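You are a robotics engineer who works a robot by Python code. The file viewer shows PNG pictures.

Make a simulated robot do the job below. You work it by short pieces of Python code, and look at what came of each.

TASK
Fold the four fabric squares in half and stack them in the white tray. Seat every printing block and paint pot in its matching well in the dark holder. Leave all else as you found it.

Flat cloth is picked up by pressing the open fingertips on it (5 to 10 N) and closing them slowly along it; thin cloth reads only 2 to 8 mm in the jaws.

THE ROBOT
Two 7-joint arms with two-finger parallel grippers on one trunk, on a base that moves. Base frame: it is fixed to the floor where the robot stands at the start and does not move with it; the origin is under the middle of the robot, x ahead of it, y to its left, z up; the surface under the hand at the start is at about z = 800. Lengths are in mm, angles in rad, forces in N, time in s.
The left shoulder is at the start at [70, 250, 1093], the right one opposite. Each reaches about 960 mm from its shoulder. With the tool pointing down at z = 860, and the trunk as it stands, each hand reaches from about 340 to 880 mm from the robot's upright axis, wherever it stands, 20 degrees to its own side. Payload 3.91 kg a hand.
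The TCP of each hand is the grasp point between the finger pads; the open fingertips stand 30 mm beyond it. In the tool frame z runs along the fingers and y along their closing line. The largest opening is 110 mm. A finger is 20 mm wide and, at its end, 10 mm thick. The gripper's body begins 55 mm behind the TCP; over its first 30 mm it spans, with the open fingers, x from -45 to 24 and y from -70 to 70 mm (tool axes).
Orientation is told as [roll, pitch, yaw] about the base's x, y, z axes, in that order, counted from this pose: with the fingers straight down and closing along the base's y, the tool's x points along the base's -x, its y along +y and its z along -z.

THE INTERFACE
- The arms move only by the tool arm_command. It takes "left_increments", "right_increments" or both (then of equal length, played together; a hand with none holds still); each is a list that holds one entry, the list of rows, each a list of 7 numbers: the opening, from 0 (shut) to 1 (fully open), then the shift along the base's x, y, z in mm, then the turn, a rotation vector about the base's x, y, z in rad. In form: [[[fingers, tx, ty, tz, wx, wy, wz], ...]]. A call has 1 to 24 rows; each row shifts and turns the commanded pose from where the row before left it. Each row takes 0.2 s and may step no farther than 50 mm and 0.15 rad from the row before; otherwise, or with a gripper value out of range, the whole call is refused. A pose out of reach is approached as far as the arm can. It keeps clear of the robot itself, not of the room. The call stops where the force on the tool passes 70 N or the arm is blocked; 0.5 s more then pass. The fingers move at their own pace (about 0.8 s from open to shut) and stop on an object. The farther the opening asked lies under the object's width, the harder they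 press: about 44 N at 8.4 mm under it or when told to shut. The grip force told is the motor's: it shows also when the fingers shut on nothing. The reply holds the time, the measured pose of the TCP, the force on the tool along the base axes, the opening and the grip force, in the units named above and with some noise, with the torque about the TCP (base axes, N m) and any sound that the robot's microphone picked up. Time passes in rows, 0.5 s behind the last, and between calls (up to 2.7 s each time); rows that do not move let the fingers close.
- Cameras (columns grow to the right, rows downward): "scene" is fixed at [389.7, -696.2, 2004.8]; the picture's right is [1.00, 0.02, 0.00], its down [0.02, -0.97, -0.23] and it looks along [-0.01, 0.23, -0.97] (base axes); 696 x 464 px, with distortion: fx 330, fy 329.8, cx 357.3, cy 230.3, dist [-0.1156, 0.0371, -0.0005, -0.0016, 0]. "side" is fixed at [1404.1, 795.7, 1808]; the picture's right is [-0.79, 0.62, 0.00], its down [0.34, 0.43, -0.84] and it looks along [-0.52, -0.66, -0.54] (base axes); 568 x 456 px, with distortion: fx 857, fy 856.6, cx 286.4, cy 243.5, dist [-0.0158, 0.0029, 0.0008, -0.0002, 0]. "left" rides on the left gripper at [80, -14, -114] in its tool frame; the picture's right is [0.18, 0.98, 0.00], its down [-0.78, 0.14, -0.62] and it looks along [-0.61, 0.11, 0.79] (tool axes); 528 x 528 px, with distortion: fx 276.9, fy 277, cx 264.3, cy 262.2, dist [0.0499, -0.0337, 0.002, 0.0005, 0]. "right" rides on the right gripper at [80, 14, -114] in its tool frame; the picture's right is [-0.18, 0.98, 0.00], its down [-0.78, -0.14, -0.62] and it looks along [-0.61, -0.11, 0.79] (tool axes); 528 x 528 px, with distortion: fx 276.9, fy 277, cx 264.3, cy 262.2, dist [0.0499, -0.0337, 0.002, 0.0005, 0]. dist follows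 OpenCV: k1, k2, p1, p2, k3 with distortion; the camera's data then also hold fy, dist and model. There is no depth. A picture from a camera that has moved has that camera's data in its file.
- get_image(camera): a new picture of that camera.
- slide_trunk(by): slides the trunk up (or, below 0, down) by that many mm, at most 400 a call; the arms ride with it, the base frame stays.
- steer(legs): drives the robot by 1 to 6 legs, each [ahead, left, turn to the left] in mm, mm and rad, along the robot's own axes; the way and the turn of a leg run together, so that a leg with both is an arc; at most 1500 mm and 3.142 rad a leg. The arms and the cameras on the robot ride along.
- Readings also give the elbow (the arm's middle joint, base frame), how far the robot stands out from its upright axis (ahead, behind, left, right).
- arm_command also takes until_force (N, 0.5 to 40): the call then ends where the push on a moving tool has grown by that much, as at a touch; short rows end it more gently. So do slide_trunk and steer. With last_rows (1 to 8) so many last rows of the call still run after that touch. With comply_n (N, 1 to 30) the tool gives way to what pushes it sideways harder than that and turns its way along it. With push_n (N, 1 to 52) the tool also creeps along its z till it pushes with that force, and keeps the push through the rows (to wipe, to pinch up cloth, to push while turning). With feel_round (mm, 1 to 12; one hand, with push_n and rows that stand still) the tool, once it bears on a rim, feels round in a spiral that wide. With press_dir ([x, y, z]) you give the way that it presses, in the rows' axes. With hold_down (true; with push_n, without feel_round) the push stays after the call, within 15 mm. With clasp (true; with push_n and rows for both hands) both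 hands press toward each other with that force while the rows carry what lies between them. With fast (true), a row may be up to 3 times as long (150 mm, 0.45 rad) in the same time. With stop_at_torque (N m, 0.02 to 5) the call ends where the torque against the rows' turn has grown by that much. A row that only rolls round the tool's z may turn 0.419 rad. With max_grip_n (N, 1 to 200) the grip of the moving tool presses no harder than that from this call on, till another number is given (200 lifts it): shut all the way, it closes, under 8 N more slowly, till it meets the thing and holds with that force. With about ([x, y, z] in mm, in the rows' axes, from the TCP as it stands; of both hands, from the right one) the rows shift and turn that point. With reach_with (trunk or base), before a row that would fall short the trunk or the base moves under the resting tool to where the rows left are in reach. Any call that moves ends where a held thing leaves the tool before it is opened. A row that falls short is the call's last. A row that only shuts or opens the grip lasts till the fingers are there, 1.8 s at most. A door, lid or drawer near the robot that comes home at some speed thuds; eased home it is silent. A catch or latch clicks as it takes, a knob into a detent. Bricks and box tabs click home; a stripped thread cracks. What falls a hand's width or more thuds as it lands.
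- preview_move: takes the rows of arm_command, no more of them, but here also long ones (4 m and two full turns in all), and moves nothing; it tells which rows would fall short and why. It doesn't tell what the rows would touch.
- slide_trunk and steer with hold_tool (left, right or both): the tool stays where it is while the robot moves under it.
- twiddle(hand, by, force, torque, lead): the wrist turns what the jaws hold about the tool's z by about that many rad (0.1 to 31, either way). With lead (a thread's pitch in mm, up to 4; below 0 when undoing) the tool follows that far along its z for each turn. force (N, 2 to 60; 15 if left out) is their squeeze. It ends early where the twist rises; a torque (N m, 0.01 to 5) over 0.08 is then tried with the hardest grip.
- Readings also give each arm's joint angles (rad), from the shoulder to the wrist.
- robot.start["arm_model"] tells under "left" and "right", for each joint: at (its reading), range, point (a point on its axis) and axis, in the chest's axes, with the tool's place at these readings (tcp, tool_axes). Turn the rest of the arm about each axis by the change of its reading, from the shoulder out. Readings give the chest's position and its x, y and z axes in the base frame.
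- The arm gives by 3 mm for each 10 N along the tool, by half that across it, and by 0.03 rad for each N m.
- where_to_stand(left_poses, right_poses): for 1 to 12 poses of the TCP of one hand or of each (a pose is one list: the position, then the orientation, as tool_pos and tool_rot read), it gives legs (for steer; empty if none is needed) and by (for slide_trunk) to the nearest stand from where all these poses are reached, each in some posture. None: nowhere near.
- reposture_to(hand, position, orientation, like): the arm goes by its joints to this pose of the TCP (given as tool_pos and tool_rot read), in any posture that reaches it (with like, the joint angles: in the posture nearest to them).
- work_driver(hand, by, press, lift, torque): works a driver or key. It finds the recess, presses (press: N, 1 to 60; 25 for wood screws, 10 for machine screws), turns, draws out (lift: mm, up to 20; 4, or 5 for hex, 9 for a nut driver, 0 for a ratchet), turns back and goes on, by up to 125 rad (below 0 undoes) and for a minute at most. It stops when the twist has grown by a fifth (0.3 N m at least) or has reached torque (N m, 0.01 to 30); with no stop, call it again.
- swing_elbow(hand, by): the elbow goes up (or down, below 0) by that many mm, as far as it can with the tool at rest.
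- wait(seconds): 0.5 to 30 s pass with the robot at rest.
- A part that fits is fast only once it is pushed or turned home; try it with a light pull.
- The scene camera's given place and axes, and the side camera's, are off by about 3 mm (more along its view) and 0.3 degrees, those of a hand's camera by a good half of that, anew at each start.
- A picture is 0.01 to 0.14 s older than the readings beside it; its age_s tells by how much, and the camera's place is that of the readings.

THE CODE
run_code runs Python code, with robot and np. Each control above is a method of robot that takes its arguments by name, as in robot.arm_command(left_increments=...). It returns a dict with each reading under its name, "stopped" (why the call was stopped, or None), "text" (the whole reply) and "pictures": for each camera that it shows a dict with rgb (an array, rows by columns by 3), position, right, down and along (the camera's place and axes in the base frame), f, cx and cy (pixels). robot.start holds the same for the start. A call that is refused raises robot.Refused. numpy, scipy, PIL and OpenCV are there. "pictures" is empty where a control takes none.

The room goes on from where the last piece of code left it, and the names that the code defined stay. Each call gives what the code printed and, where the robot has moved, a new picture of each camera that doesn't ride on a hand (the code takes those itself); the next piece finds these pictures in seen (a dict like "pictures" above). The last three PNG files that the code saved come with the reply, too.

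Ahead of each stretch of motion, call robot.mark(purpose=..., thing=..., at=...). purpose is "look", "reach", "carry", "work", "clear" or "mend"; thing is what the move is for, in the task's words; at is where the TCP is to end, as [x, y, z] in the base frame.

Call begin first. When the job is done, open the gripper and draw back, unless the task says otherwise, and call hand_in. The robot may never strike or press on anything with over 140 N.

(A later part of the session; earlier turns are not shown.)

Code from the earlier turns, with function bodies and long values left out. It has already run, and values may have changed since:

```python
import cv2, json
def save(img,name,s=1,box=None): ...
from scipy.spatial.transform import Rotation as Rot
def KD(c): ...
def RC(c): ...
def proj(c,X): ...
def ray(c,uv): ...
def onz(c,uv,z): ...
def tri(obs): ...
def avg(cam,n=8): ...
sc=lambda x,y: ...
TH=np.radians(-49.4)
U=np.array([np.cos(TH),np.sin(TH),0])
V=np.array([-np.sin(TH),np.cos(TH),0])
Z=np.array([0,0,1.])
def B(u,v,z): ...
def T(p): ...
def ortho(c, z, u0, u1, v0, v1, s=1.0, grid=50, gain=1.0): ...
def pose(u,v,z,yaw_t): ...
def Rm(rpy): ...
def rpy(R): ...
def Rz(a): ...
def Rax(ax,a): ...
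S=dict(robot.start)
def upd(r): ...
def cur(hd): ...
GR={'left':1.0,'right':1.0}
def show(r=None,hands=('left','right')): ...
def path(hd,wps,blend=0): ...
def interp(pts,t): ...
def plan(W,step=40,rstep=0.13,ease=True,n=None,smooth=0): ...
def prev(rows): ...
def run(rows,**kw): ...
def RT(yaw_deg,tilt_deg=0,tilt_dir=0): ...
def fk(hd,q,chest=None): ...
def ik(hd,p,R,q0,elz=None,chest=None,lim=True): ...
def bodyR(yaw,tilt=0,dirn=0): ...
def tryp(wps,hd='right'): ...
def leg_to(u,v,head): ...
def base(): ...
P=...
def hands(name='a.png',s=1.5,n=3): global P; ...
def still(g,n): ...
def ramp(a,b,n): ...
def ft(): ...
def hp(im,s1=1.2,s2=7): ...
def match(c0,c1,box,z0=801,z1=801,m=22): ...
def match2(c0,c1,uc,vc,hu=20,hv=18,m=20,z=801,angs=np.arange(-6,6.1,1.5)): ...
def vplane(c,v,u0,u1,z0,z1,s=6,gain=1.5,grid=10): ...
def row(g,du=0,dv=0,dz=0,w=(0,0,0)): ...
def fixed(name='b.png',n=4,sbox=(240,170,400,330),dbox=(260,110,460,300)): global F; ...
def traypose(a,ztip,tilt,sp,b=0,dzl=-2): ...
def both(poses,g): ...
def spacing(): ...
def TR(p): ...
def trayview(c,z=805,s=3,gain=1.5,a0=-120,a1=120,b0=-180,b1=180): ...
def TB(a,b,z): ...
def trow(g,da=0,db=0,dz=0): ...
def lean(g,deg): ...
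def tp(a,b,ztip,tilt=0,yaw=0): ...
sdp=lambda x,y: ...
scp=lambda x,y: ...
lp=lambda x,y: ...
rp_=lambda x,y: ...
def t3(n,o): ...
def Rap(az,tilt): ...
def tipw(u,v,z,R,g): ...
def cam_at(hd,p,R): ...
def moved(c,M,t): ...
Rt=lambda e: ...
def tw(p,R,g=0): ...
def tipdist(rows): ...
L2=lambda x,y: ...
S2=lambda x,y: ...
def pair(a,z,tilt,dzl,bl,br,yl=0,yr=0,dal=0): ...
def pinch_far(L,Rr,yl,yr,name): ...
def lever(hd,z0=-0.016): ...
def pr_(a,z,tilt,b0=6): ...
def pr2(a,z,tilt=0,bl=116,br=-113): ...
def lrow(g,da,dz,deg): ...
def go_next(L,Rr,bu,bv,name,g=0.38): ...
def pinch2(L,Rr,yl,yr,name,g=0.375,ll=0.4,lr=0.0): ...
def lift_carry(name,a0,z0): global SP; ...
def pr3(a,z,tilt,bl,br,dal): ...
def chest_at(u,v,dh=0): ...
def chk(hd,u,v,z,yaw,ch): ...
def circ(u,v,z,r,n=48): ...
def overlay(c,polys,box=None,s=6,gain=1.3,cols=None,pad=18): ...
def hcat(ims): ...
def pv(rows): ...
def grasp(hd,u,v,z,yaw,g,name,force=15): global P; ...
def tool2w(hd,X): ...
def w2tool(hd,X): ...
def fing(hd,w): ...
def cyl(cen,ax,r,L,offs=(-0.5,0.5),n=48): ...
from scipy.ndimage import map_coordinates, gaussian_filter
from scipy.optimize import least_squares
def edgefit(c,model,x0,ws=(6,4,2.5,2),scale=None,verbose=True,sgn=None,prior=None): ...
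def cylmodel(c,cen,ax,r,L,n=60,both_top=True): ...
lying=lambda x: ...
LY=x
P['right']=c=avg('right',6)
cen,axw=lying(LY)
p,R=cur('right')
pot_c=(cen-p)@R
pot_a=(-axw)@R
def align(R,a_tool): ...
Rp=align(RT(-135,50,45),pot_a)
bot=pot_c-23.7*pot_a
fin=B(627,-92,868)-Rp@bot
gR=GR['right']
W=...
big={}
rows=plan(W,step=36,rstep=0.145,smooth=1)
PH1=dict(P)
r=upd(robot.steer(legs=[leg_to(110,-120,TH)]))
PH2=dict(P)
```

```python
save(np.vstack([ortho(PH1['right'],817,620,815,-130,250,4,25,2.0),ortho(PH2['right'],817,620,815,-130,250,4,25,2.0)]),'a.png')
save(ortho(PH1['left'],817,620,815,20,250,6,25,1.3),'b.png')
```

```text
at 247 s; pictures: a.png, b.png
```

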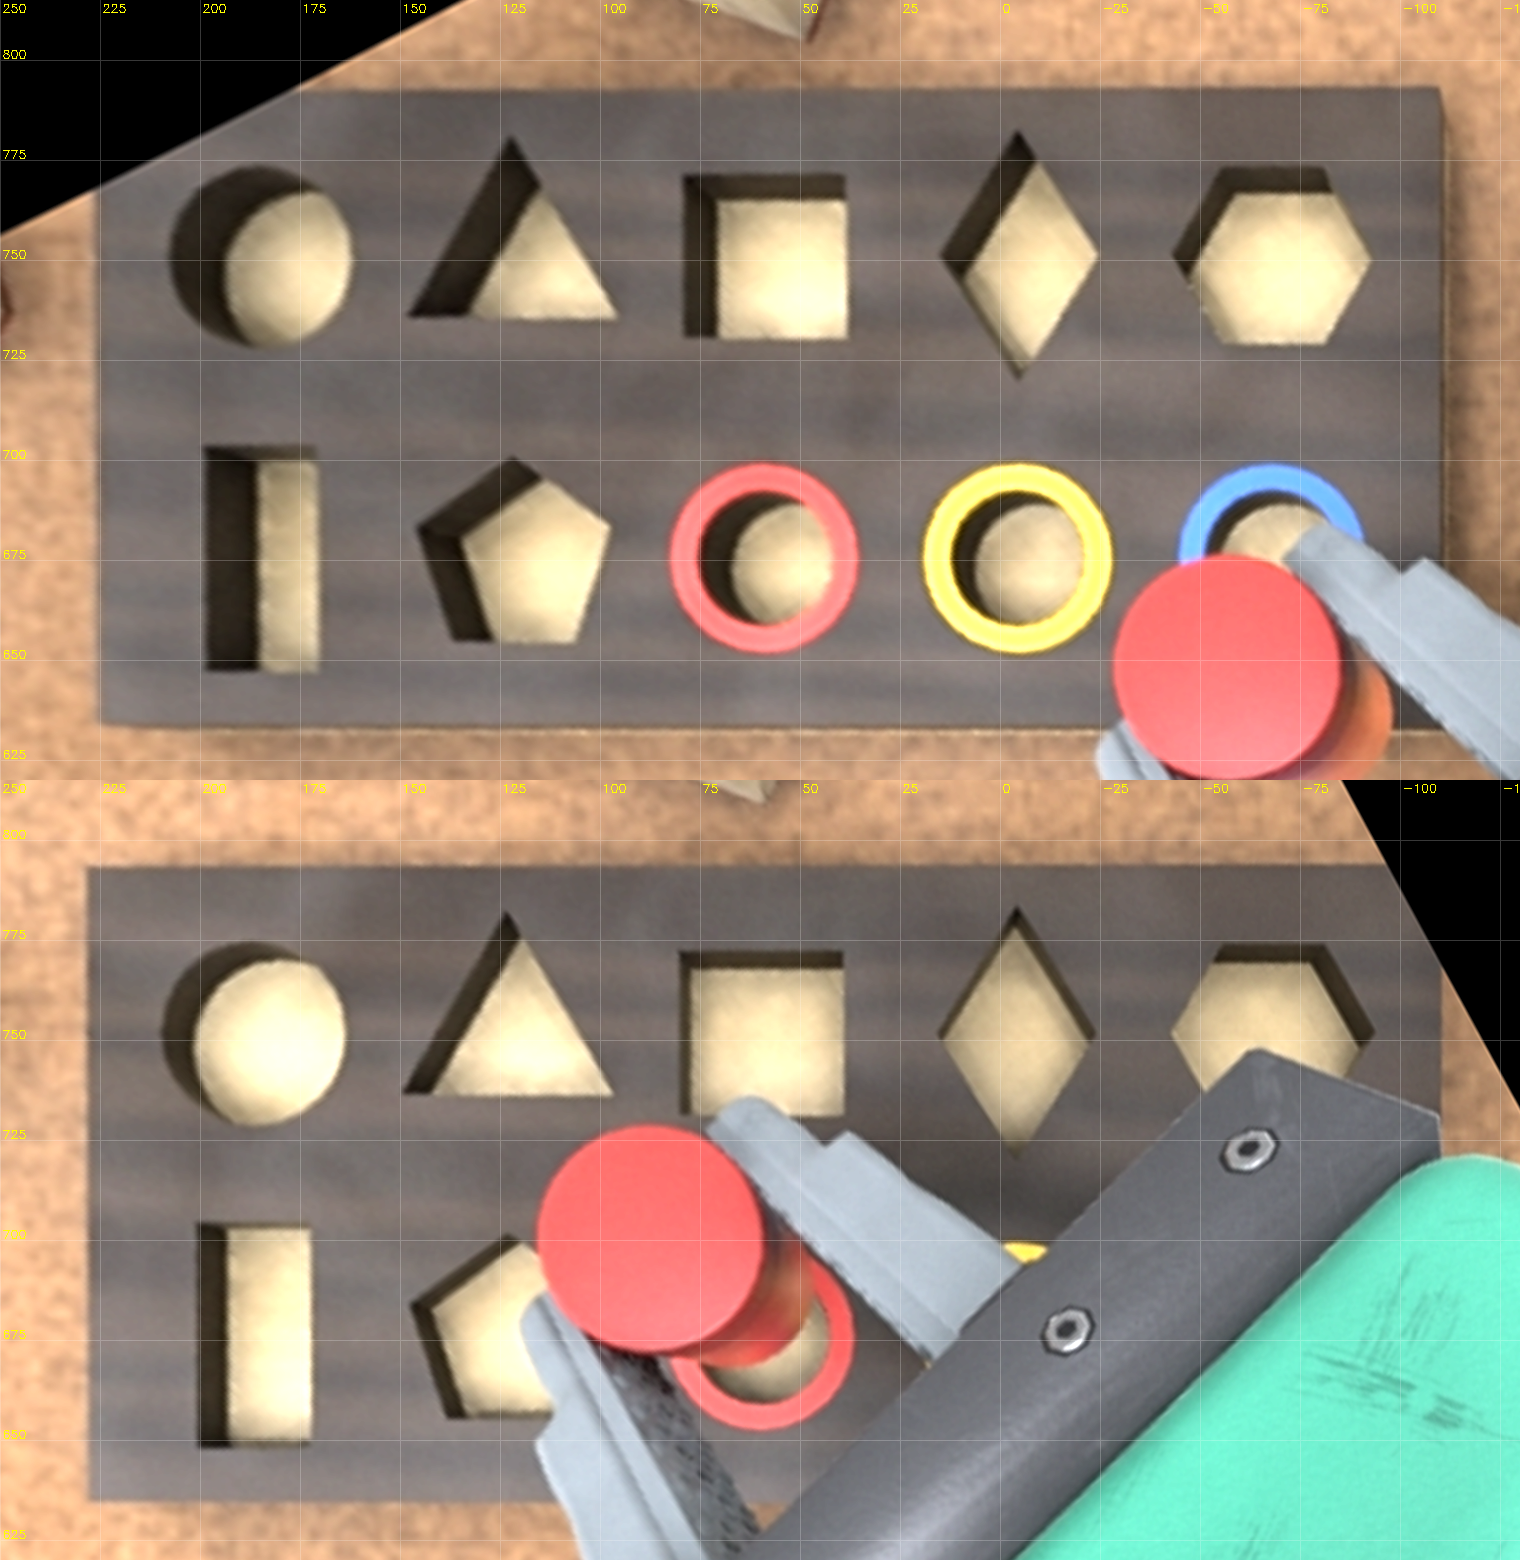

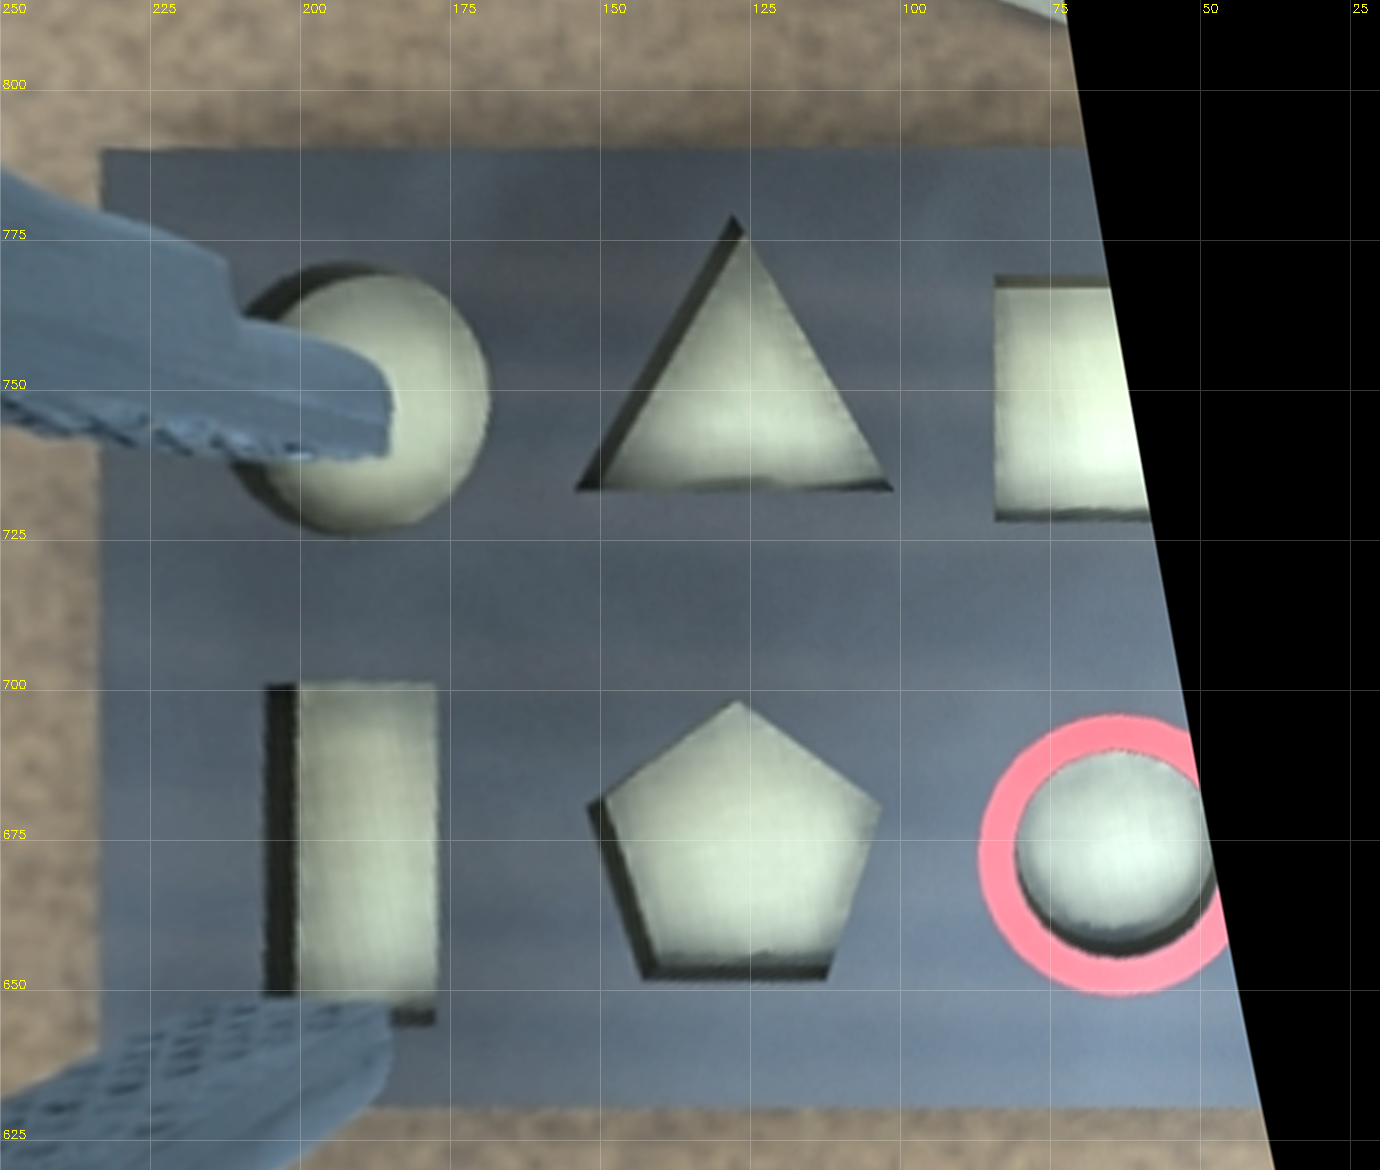

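```python
def reg(n,R,a0=0): return np.array([[R*np.cos(a0+2*np.pi*k/n),R*np.sin(a0+2*np.pi*k/n)] for k in range(n)])
def rectp(a,b): return np.array([[a,b],[-a,b],[-a,-b],[a,-b]],float)
HM=dict(pv=63.5,pu=75.5,circle=22.8,triangle=30.5,square=20.5,dia_a=31.,dia_b=19.7,hexagon=25.3,rec_a=28.3,rec_b=14.2,pentagon=25.8,pot=17.3,ring=23.6)
def shape(n,m):
    if n=='circle': return reg(32,m['circle'])
    if n=='triangle': return reg(3,m['triangle'])
    if n=='square': return rectp(m['square'],m['square'])
    if n=='diamond': return np.array([[m['dia_a'],0],[0,m['dia_b']],[-m['dia_a'],0],[0,-m['dia_b']]])
    if n=='hexagon': return reg(6,m['hexagon'],np.pi/6)
    if n=='rectangle': return rectp(m['rec_a'],m['rec_b'])
    if n=='pentagon': return reg(5,m['pentagon'])
    if n.endswith('_ring'): return reg(32,m['ring'])
    return reg(32,m['pot'])
GRID=dict(circle=(1,2),triangle=(1,1),square=(1,0),diamond=(1,-1),hexagon=(1,-2),rectangle=(-1,2),pentagon=(-1,1),red=(-1,0),yellow=(-1,-1),blue=(-1,-2))
def rot2(a): a=np.radians(a); return np.array([[np.cos(a),-np.sin(a)],[np.sin(a),np.cos(a)]])
def wellc(n,x,m=None):
    m=m or HM; i,j=GRID[n.replace('_ring','')]; return np.array(x[:2])+rot2(x[2])@np.array([i*m['pu']/2,j*m['pv']])
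def lift2(p2,z): return p2[:,:1]*U+p2[:,1:2]*V+z*Z
def wellpoly(n,x,m=None): m=m or HM; return lift2(wellc(n,x,m)+shape(n,m)@rot2(x[2]).T,x[3])
def sample(poly,k=None):
    a=poly; b=np.roll(poly,-1,0); k=1 if len(poly)>12 else (k or 8)
    f=(np.arange(k)+0.5)/k*0.84+0.08 if k>1 else np.array([0.0])
    X=(a[:,None]+(b-a)[:,None]*f[None,:,None]).reshape(-1,3)
    t=(b-a) if k>1 else (b-np.roll(poly,1,0)); t=np.repeat(t/np.linalg.norm(t,axis=1,keepdims=True),k,0); return X,t
def box(x,y,z): return np.array([[a,b,c] for a in x for b in y for c in z],float)
def toolpose(hd,c): return c['_tp']
def snap(hd,n=8):
    c=avg(hd,n); c['_tp']=cur(hd); c['_w']=S[hd+'_width']; P[hd]=c; return c
def occl(c,extra=(),dil=5):
    m=np.zeros(c['rgb'].shape[:2],np.uint8); p,R=c['_tp']; w=c['_w']/2
    vols=[p+box((-24,24),(-72,72),(-55,-85))@R.T]+[p+box((-10,10),(s*w,s*(w+15.5)),(30,-55))@R.T for s in(1,-1)]+list(extra)
    for v in vols: cv2.fillConvexPoly(m,cv2.convexHull(np.round(proj(c,v)).astype(np.int32)),1)
    m[335:]=1
    return cv2.dilate(m,np.ones((2*dil+1,2*dil+1),np.uint8))
def search(c,X,Tn,w,mode):
    """mode per point: +1 brighter inward, -1 darker inward, 0 any colour edge; polygons are counter-clockwise from above"""
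    if '_im' not in c: c['_im']=np.log(np.stack([gaussian_filter(c['rgb'][...,k].astype(float),0.55) for k in range(3)],-1)+25)
    p=proj(c,X); t=proj(c,X+0.3*Tn)-p; t/=np.linalg.norm(t,axis=1,keepdims=True); n=np.c_[t[:,1],-t[:,0]]
    inw=proj(c,X+0.3*np.cross(Z,Tn))-p; n*=np.sign((n*inw).sum(1)+1e-12)[:,None]
    s=np.arange(-w-0.5,w+0.51,0.25); q=p[:,None,:]+s[None,:,None]*n[:,None,:]
    if '_lin' not in c: c['_lin']=np.stack([gaussian_filter(c['rgb'][...,k].astype(float),0.55) for k in range(3)],-1)
    prof=np.stack([map_coordinates(c['_lin'][...,k],[q[...,1],q[...,0]],order=1,mode='nearest') for k in range(3)],-1)
    d=prof[:,4:]-prof[:,:-4]; sm=s[2:-2]
    g=np.where(mode[:,None]==0,np.linalg.norm(d,axis=-1),np.maximum(mode[:,None]*d.sum(-1)/1.7,0))
    k=(g*np.exp(-0.5*(sm/(1.3*w))**2)).argmax(1); gm=g[np.arange(len(k)),k]
    off=np.array([(sm[max(0,j-3):j+4]*g[i,max(0,j-3):j+4]**2).sum()/((g[i,max(0,j-3):j+4]**2).sum()+1e-9) for i,j in enumerate(k)])
    return p,n,p+off[:,None]*n,np.clip(gm/10,0,1)
def hpts(c,x,names,m=None):
    Xs=[];Ts=[];Ms=[]
    for n in names:
        X,t=sample(wellpoly(n,x,m)); inw=np.cross(Z,t); vv=c['position']-X; s=(vv*inw).sum(1)/vv[:,2]
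        md=np.where(s>0.1,-1,np.where(s<-0.02,1,9))
        if n.endswith('_ring') or n in('red','yellow','blue'): md=np.where((md==-1)&(not n.endswith('_ring')),-1,0)
        Xs.append(X);Ts.append(t);Ms.append(md)
    return np.vstack(Xs),np.vstack(Ts),np.concatenate(Ms)
ALLW=list(GRID)+['red_ring','yellow_ring','blue_ring']
def hobs(c,x,names,w,mask,m=None):
    X,t,md=hpts(c,x,names,m); p,n,tg,wt=search(c,X,t,w,np.where(md==9,0,md))
    ok=(p>5).all(1)&(p<522).all(1)&(md!=9); pi=np.clip(np.round(p).astype(int),0,527); ok&=mask[pi[:,1],pi[:,0]]==0
    return n,tg,wt*ok
def hfit(c,x0,names=ALLW,extra=(),ws=(7,4,2.5,1.5),zw=0.0):
    x=np.array(x0,float); mask=occl(c,extra)
    for w in ws:
        n,tg,wt=hobs(c,x,names,w,mask)
        r=least_squares(lambda y:np.r_[wt*((proj(c,hpts(c,y,names)[0])-tg)*n).sum(1),zw*(y[3]-x0[3])],x,loss='soft_l1',f_scale=0.3); x=r.x
    print('holder',x.round(2),'res',np.median(np.abs(r.fun[:-1][wt>0.5])).round(2),'n',(wt>0.5).sum()); return x
np.set_printoptions(suppress=True)
def attach(c,hd,w):
    # tool pose of an earlier picture from the camera's pose
    c0=P[hd]; p0,R0_=cur(hd); M=RC(c).T@RC(c0); c['_tp']=(c['position']+M@(p0-c0['position']),M@R0_); c['_w']=w
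for hd in('left','right'):
    for D in(PH1,PH2): attach(D[hd],hd,S[hd+'_width'])
def potvol(c): p,R=c['_tp']; return np.vstack(cyl(p+R@pot_c,R@pot_a,17,49))
views=[(PH1['right'],[potvol(PH1['right'])],[713,58,0,817]),(PH2['right'],[potvol(PH2['right'])],[713.5,59,0,817]),(PH1['left'],[],[710.5,64,0,817])]
xs=[hfit(c,x,extra=e) for c,e,x in views]
save(hcat([overlay(c,[wellpoly(n,x) for n in ALLW],s=2.5,gain=1.8) for (c,e,_),x in zip(views[:2],xs)]),'a.png')
```

```text
holder [713.62  59.5    0.03 816.08] res 0.21 n 347
holder [714.12  59.55   0.07 817.33] res 0.18 n 174
holder [710.91  63.78   0.09 818.68] res 0.19 n 146
at 247 s; pictures: a.png
```

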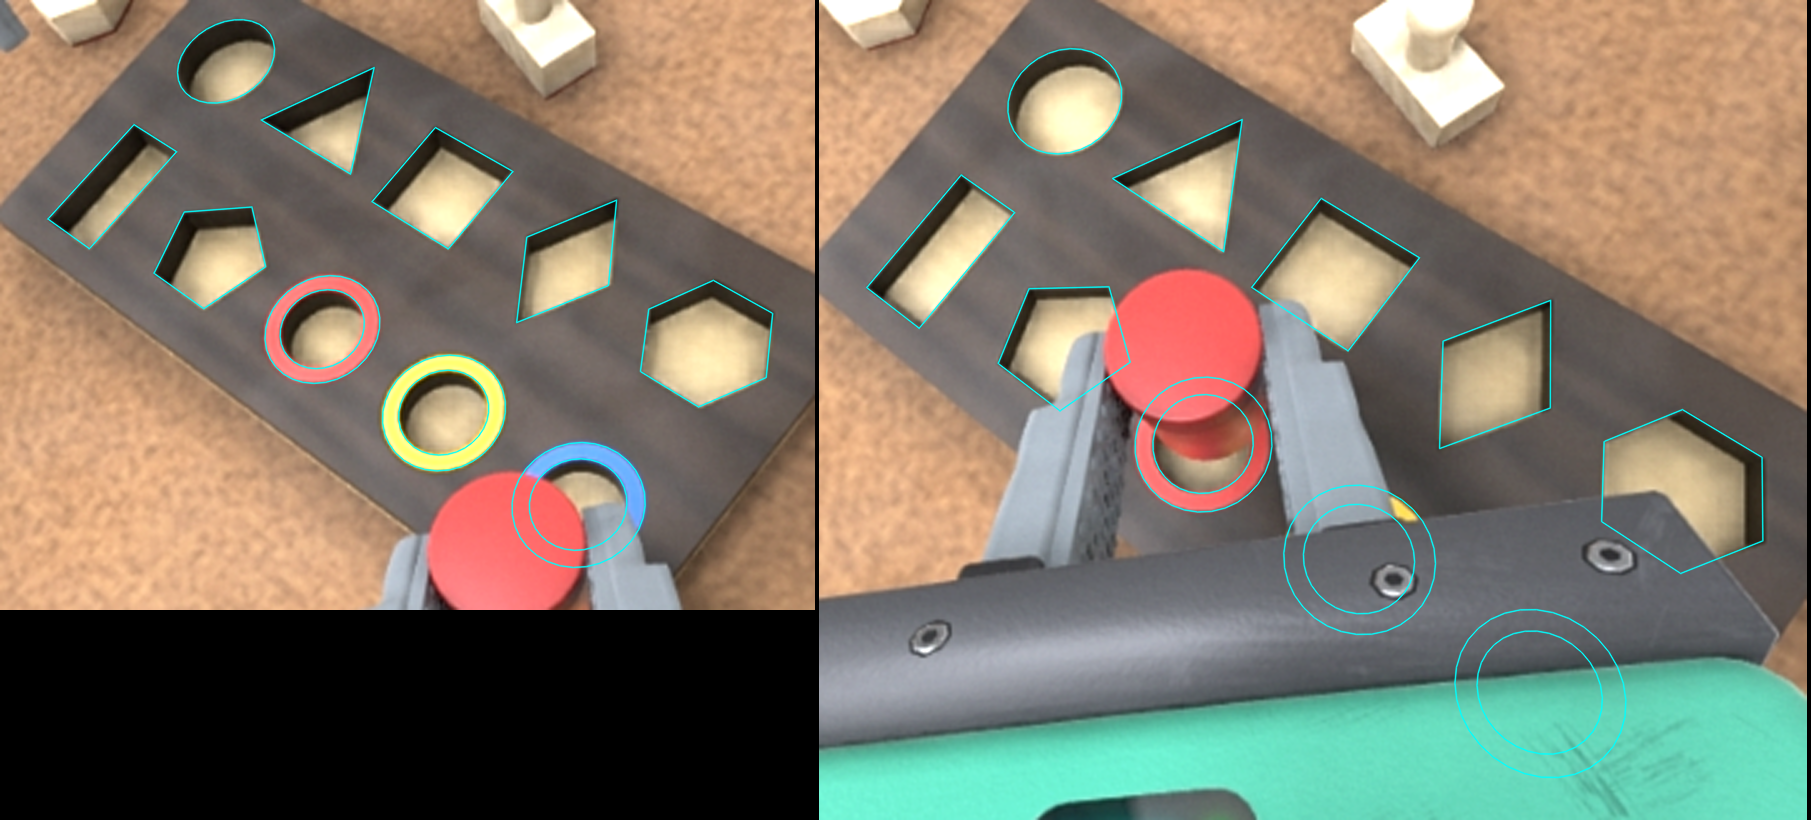

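```python
keys=[k for k in HM if k!='pv']
for it in range(2):
    obs=[hobs(c,x,ALLW,1.5,occl(c,e)) for (c,e,_),x in zip(views,xs)]
    def f(y):
        m=dict(HM); m.update(zip(keys,y[12:]))
        return np.concatenate([o[2]*((proj(v[0],hpts(v[0],y[4*i:4*i+4],ALLW,m)[0])-o[1])*o[0]).sum(1) for i,(v,o) in enumerate(zip(views,obs))])
    r=least_squares(f,np.r_[np.concatenate(xs),[HM[k] for k in keys]],loss='soft_l1',f_scale=0.3)
    xs=list(r.x[:12].reshape(3,4)); HM.update(zip(keys,r.x[12:]))
print(np.round(xs,2),{k:round(v,2) for k,v in HM.items()})
c=snap('right',10); p,R=c['_tp']
HX={'right':hfit(c,xs[1],extra=[potvol(c)]),'left':xs[2]}
def heldpot(x): 
    a=np.array([x[3],x[4],1.]); a=a[0]*U+a[1]*V+Z; a/=np.linalg.norm(a); return B(x[0],x[1],x[2]),a
c0=T(p+R@pot_c); a0=T(R@pot_a); print(c0,a0)
def mdl(x):
    X,t=cylmodel(c,*heldpot(x),16.15,47.3); return X,t
x=edgefit(c,mdl,[*c0,a0[0],a0[1]],ws=(3,2,1.5),prior=[0,0,0.7,15,15])
cen,a=heldpot(x); print('bottom',T(cen-23.65*a),'well',wellc('red',HX['right']))
save(overlay(c,cyl(cen,a,16.15,47.3)+[wellpoly('red',HX['right'])],s=9,gain=1.7),'a.png')
```

```text
[[713.75  59.63   0.05 815.95]
 [713.96  59.55   0.01 817.27]
 [710.92  63.87   0.08 818.42]] {'pv': 63.5, 'pu': np.float64(75.86), 'circle': np.float64(22.73), 'triangle': np.float64(30.45), 'square': np.float64(20.43), 'dia_a': np.float64(32.06), 'dia_b': np.float64(20.0), 'hexagon': np.float64(25.58), 'rec_a': np.float64(28.57), 'rec_b': np.float64(14.19), 'pentagon': np.float64(25.89), 'pot': np.float64(17.25), 'ring': np.float64(23.2)}
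holder [713.96  59.55   0.01 817.26] res 0.1 n 175
[679.42058063  53.23981856 891.06644857] [-0.00005876  0.00402069  0.99999192]
fit [680.94  53.47 891.24  -0.02  -0.01] med res 0.2 n 130
bottom [681.33407539  53.78254902 867.59637682] well [676.03095334  59.54139039]
at 247 s; pictures: a.png
```

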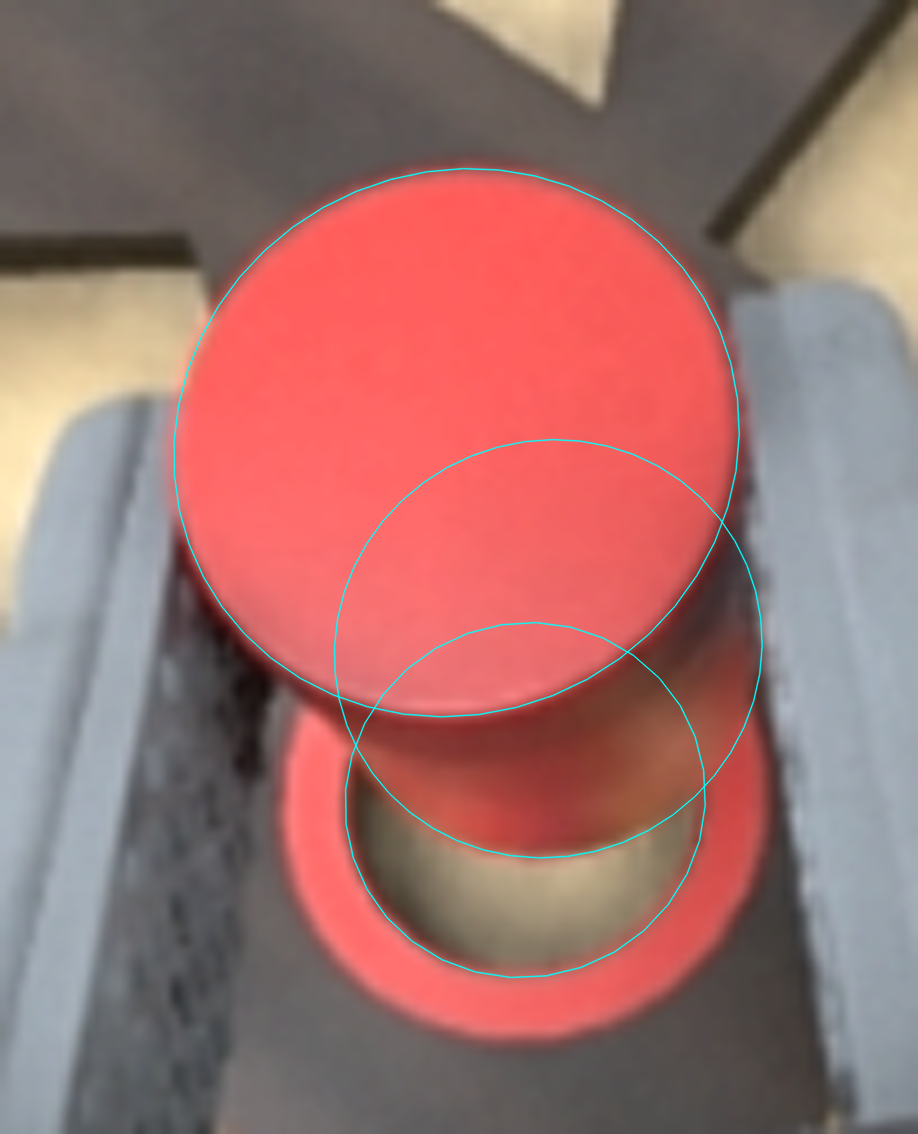

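```python
pot_c=(cen-p)@R; pot_a=a@R
def shift(hd,d,w=None,step=20,via=None,g=None):
    p,R=cur(hd); g=GR[hd] if g is None else g; R2=R if w is None else Rot.from_rotvec(w).as_matrix()@R
    W=([(p+via,R2,g)] if via is not None else [])+[(p+d,R2,g)]
    return plan({hd:W},step=step)
wc=wellc('red',HX['right']); d=B(wc[0],wc[1],822.5)-(cen-23.65*a); print(T(d))
robot.mark(purpose='carry',thing='red paint pot',at=list(map(float,p+d-[0,0,18])))
r=run(shift('right',d,step=18,via=d*[1,1,0.6])); show(r,('right',))
c=snap('right',10); p,R=c['_tp']
HX['right']=hfit(c,HX['right'],extra=[potvol(c)],zw=2)
cen,a=p+R@pot_c,R@pot_a; print('bottom',T(cen-23.65*a),'well',wellc('red',HX['right']))
save(overlay(c,cyl(cen,a,16.15,47.3)+[wellpoly(n,HX['right']) for n in('red','red_ring')],s=9,gain=1.7),'a.png')
```

```text
[ -5.30312204   5.75884137 -45.09637682]
stopped: None t 248.4 []
right uvz [662.5  46.7 868.9] rpy_t [   0.3   49.8 -135.2] F [-0.6, 0.1, -0.2] w 31.7 g 12.1 j [ 1.2   0.18 -1.46  1.85 -2.59  1.14  0.95] elb [ 555. -425.  951.]
holder [713.63  59.74   0.1  817.11] res 0.2 n 184
bottom [676.11919603  58.70119123 822.81447234] well [675.69944973  59.67593564]
at 248 s; pictures: scene, side, a.png
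```

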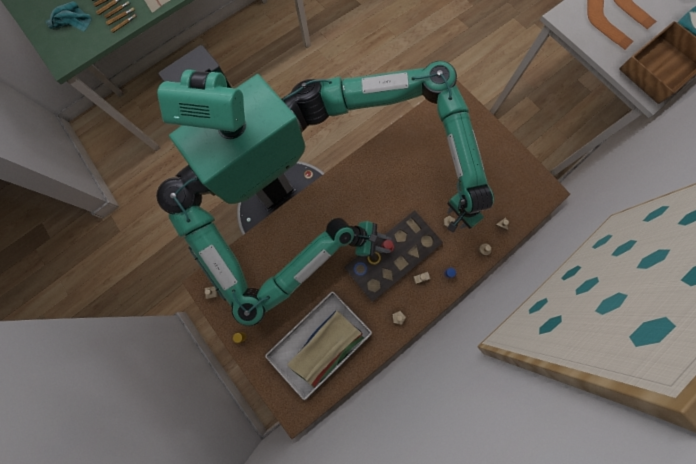

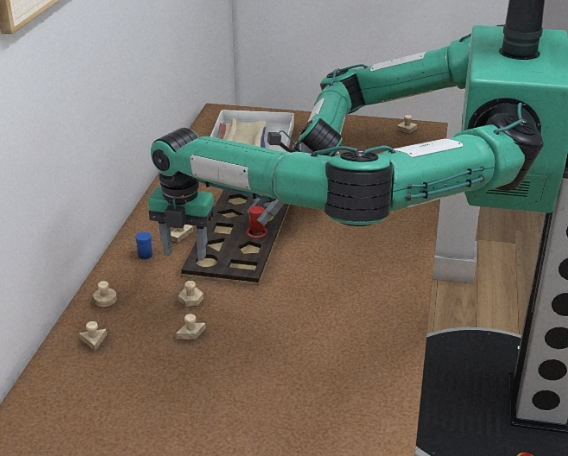

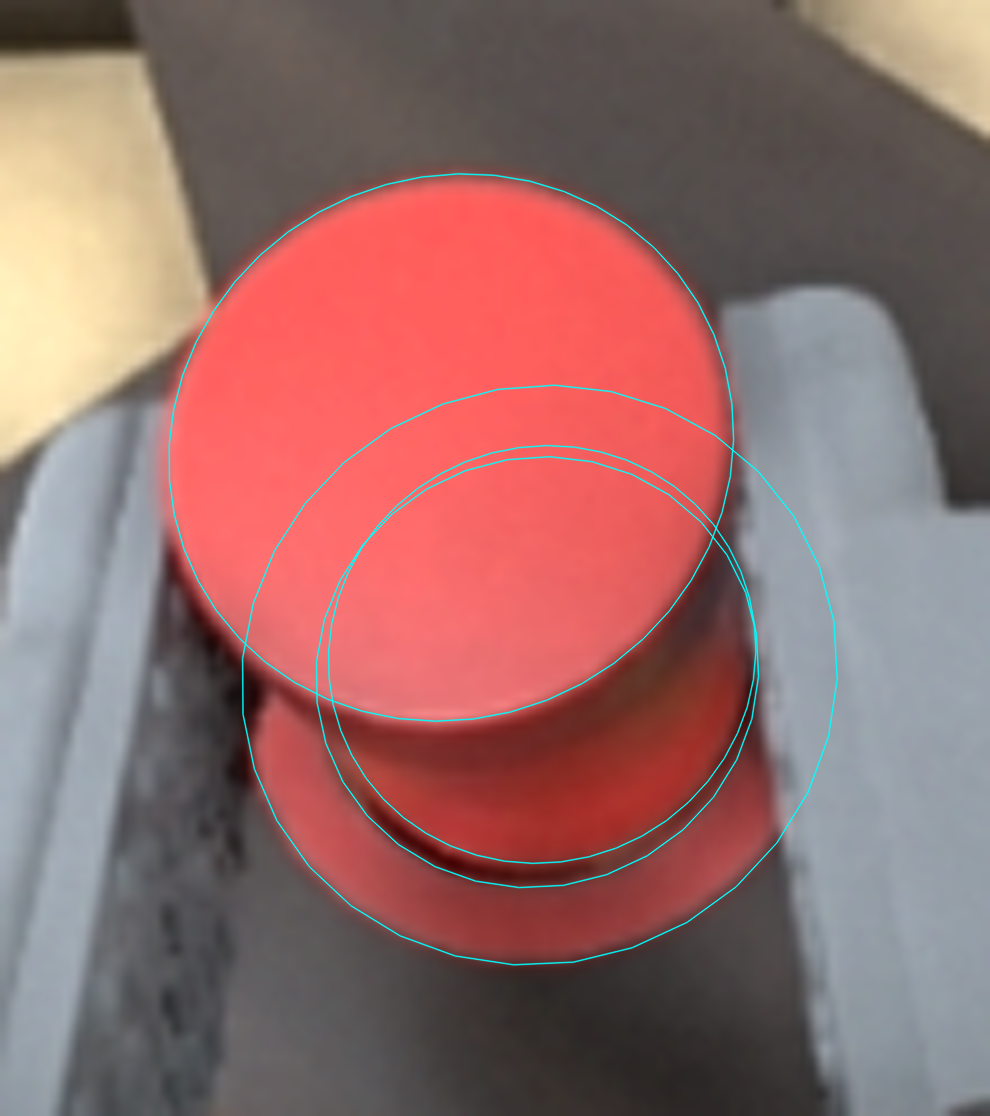

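```python
g=GR['right']; z0=cur('right')[0][2]
rw=[row(g,0.0,0.9,-2.5)]+[row(g,0,0,-4)]*3+[row(g,0,0,-2.5)]*3
r=run({'right':rw},until_force=4); show(r,('right',)); print('sank',z0-cur('right')[0][2])
c=snap('right',6); p,R=c['_tp']; cen,a=p+R@pot_c,R@pot_a; print(T(cen-23.65*a))
save(overlay(c,cyl(cen,a,16.15,47.3)+[wellpoly(n,HX['right']) for n in('red','red_ring')],s=7,gain=1.7),'a.png')
```

```text
stopped: stopped in row 6 (right hand): the force on the tool changed by as much as was asked; the commanded pose now lies on the row's line, as far along as the tool got t 250.2 []
right uvz [662.7  48.2 854.4] rpy_t [   0.3   49.8 -135.1] F [-0.3, 0.2, 0.9] w 31.7 g 12.4 j [ 1.18  0.18 -1.47  1.83 -2.62  1.12  0.95] elb [ 552. -424.  941.]
sank 14.5
[676.2687186   60.16018485 808.31447234]
at 250 s; pictures: scene, side, a.png
```

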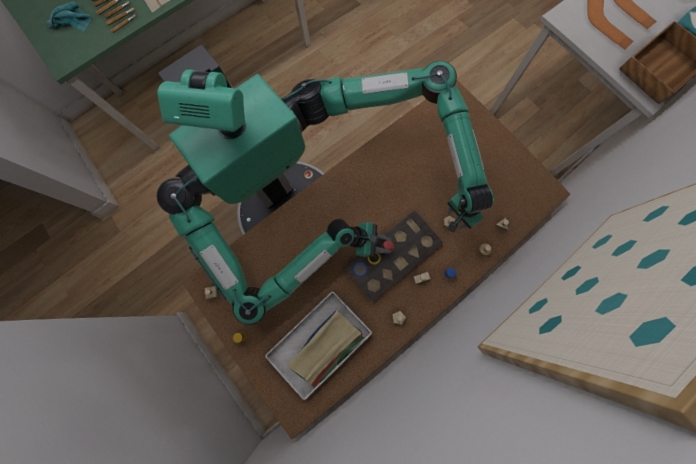

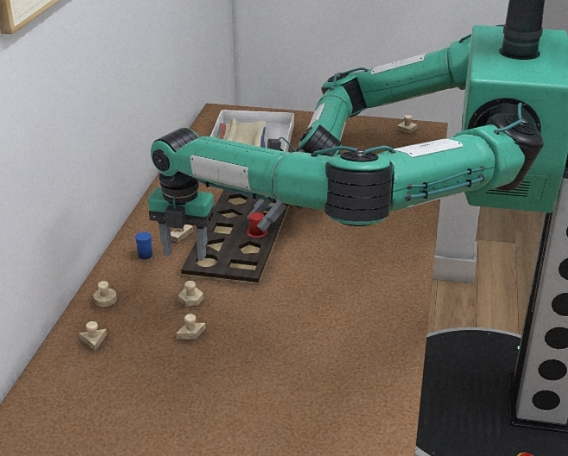

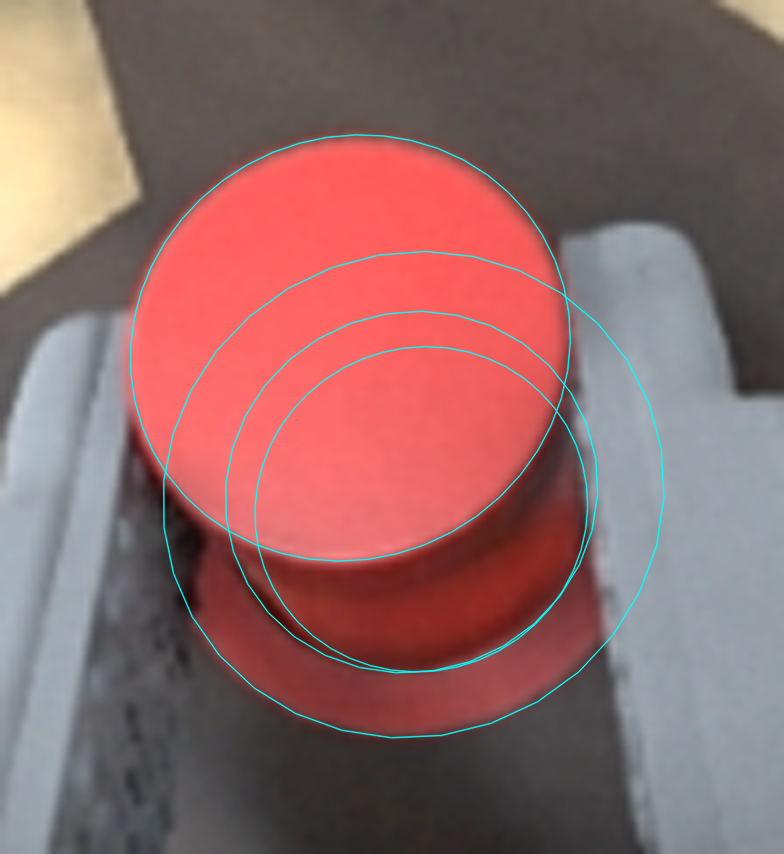

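```python
def bshape(n,cl=1.25):
    p=shape(n,HM)
    if n=='circle': return reg(32,HM['circle']-cl)
    a=p; b=np.roll(p,-1,0); t=(b-a)/np.linalg.norm(b-a,axis=1,keepdims=True); nn=np.c_[t[:,1],-t[:,0]]; dd=(nn*a).sum(1)-cl
    return np.array([np.linalg.solve(np.array([nn[i-1],nn[i]]),[dd[i-1],dd[i]]) for i in range(len(p))])
def bpoly(n,x,z,cl=1.25): return lift2(np.array(x[:2])+bshape(n,cl)@rot2(x[2]).T,z)
cl_=snap('left',10)
hx=[751.5,311,0]
cr=PH2['right']
save(hcat([overlay(cl_,[bpoly('hexagon',hx,801),bpoly('hexagon',hx,817),circ(hx[0],hx[1],848,10)],s=10,gain=1.0),
           overlay(cr,[bpoly('hexagon',[hx[0]+3,hx[1]-4,0],801),bpoly('hexagon',[hx[0]+3,hx[1]-4,0],817),circ(hx[0]+3,hx[1]-4,848,10)],s=10,gain=1.3)]),'a.png')
```

```text
at 250 s; pictures: a.png
```

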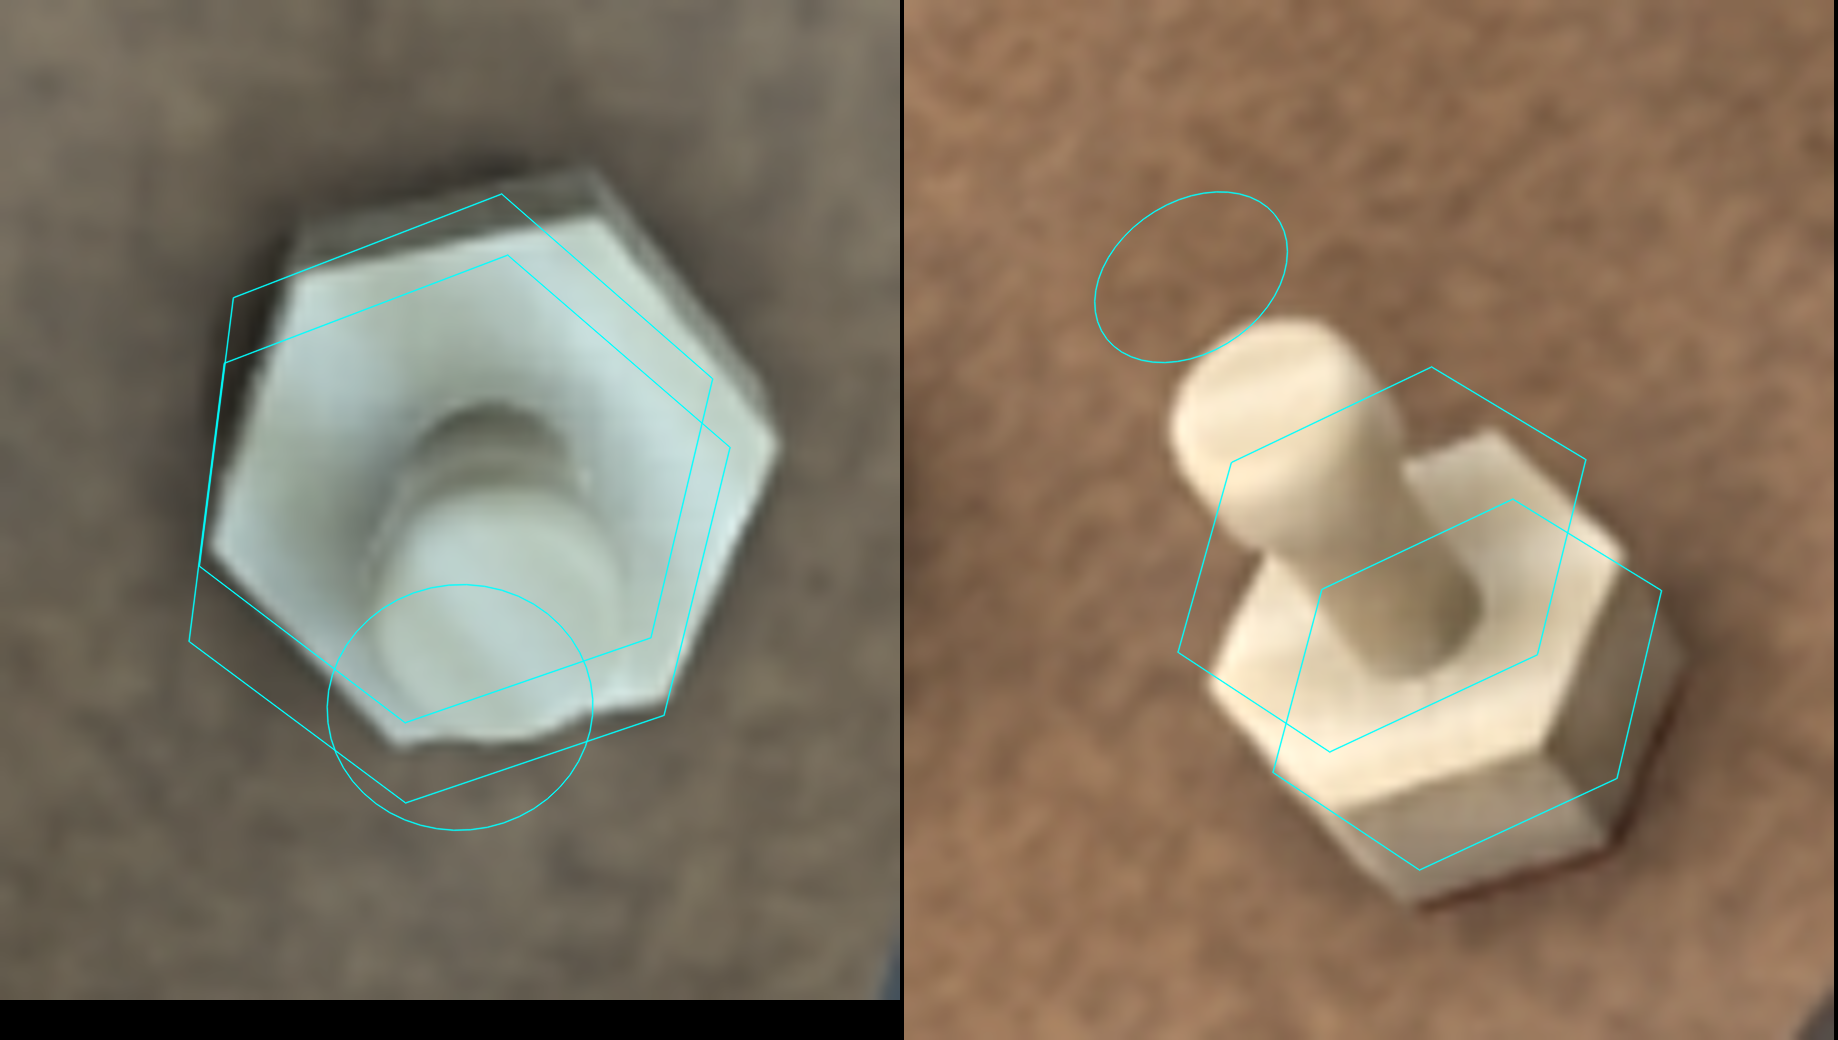

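```python
def knobvol(x,zb,h=27): return np.vstack([circ(x[0],x[1],zb,8,16),circ(x[0],x[1],zb+h-8,10.5,16),circ(x[0],x[1],zb+h,10,16)])
def bfit(c,name,x0,zt,ws=(7,4,2.5,1.5),free_cl=False,cl=1.25,verbose=True):
    x=np.array(list(x0[:3])+[cl],float)
    for w in ws:
        mask=occl(c,[knobvol(x,zt)],dil=2)
        f=lambda y: sample(bpoly(name,y,zt,y[3]),12)
        X,t=f(x); p,n,tg,wt=search(c,X,t,w,np.ones(len(X)))
        pi=np.clip(np.round(p).astype(int),0,527); wt=wt*(mask[pi[:,1],pi[:,0]]==0)*((p>4).all(1)&(p<523).all(1))
        r=least_squares(lambda y:np.r_[wt*((proj(c,f(y)[0])-tg)*n).sum(1),(0.01 if free_cl else 30)*(y[3]-cl),0.001*(y[2]-x0[2])],x,loss='soft_l1',f_scale=0.3); x=r.x
    if verbose: print(name,x.round(2),'res',np.median(np.abs(r.fun[:-2][wt>0.5])).round(2),'n',(wt>0.5).sum())
    return x
def bview(c,name,x,zt,s=9,gain=1.0,extra=[]): return overlay(c,[bpoly(name,x,zt-14,x[3]),bpoly(name,x,zt,x[3]),circ(x[0],x[1],zt+27,9)]+extra,s=s,gain=gain)
xl=bfit(cl_,'hexagon',[748.5,306,-8],815.5,free_cl=True)
xr=bfit(cr,'hexagon',[751.5,302,-8],814.5,free_cl=True)
save(hcat([bview(cl_,'hexagon',xl,815.5),bview(cr,'hexagon',xr,814.5,gain=1.3)]),'a.png')
```

```text
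hexagon [749.06 306.93  -9.7    1.19] res 0.13 n 58
hexagon [751.45 301.5   -9.59   1.15] res 0.09 n 56
at 250 s; pictures: a.png
```

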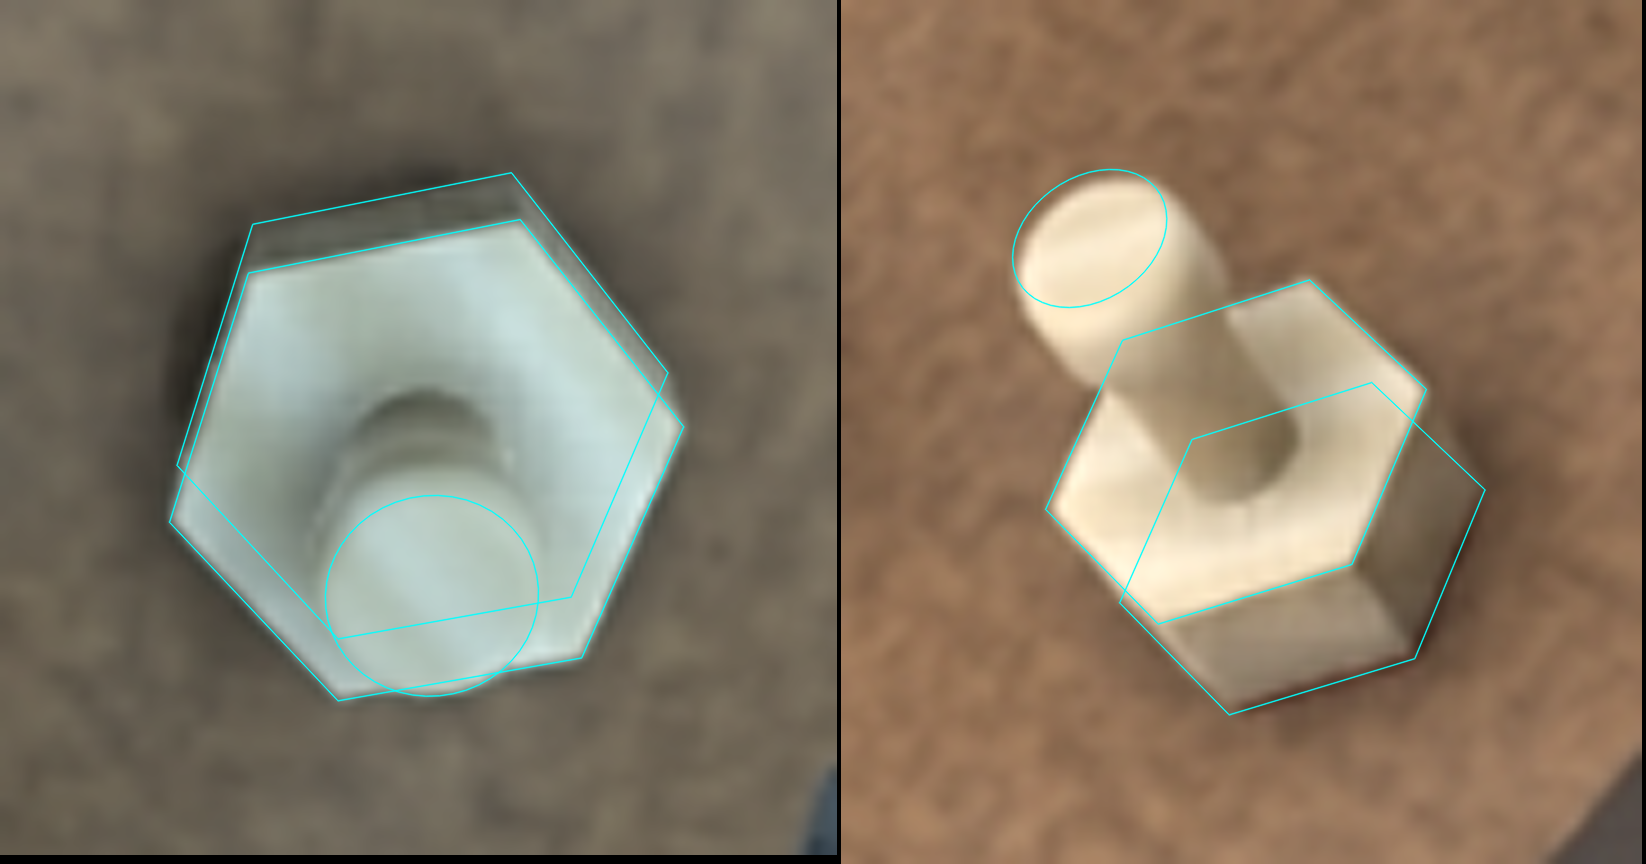

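```python
def bigprev(W):
    big={}
    for hd in W:
        pp=[cur(hd)]+[(a,b) for a,b,_ in W[hd]]
        big[hd+'_increments']=[[[GR[hd]]+list(map(float,pp[i+1][0]-pp[i][0]))+list(map(float,Rot.from_matrix(pp[i+1][1]@pp[i][1].T).as_rotvec())) for i in range(len(pp)-1)]]
    t=robot.preview_move(**big)['text']; assert 'short' not in t,t
p,R=cur('right')
robot.mark(purpose='clear',thing='red paint pot',at=list(map(float,p-25*R[:,2]+[0,0,45])))
r=run({'right':still(0.5,1)}); show(r,('right',))
W={'right':[(p-25*R[:,2]+[0,0,45],R,0.5),(B(615,-110,965),RT(195,22,45),0.64),(B(600,-400,955),RT(155),0.64),(B(598,-549,925),RT(135),0.64)]}
bigprev(W); rows=plan(W,step=45,rstep=0.14,smooth=1); n=len(rows['right']); print(n)
r=run({'right':rows['right'][:3]}) if False else None
robot.mark(purpose='reach',thing='yellow paint pot',at=list(map(float,B(598,-549,853))))
r=run(rows); show(r,('right',))
c=snap('right',8)
def potfit(c,x0,zb=801): return edgefit(c,lambda x:cylmodel(c,B(x[0],x[1],zb+23.65),Z,16.15,47.3),x0,ws=(7,4,2.5,1.5))
yp=potfit(c,[598.3,-549.7])
save(overlay(c,cyl(B(*yp,824.65),Z,16.15,47.3),s=6,gain=1.5,pad=40),'a.png')
fixed(sbox=(320,190,470,320),dbox=(160,160,320,300))
```

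```text
stopped: None t 250.8 []
right uvz [662.4  47.3 854.2] rpy_t [   0.3   49.7 -135.1] F [-0.5, -0.2, 0.3] w 54.7 g 0.1 j [ 1.18  0.18 -1.47  1.83 -2.62  1.13  0.95] elb [ 552. -424.  941.]
18
stopped: None t 255.4 []
right uvz [ 598.1 -547.6  925. ] rpy_t [  0.1  -0.  134.8] F [0.1, -0.1, 0.2] w 69.8 g 0.2 j [ 1.24  1.33 -1.13  2.01 -1.59  1.71  1.45] elb [ 293. -757. 1064.]
fit [ 596.74 -547.51] med res 0.13 n 130
at 255 s; pictures: scene, side, a.png, b.png
```

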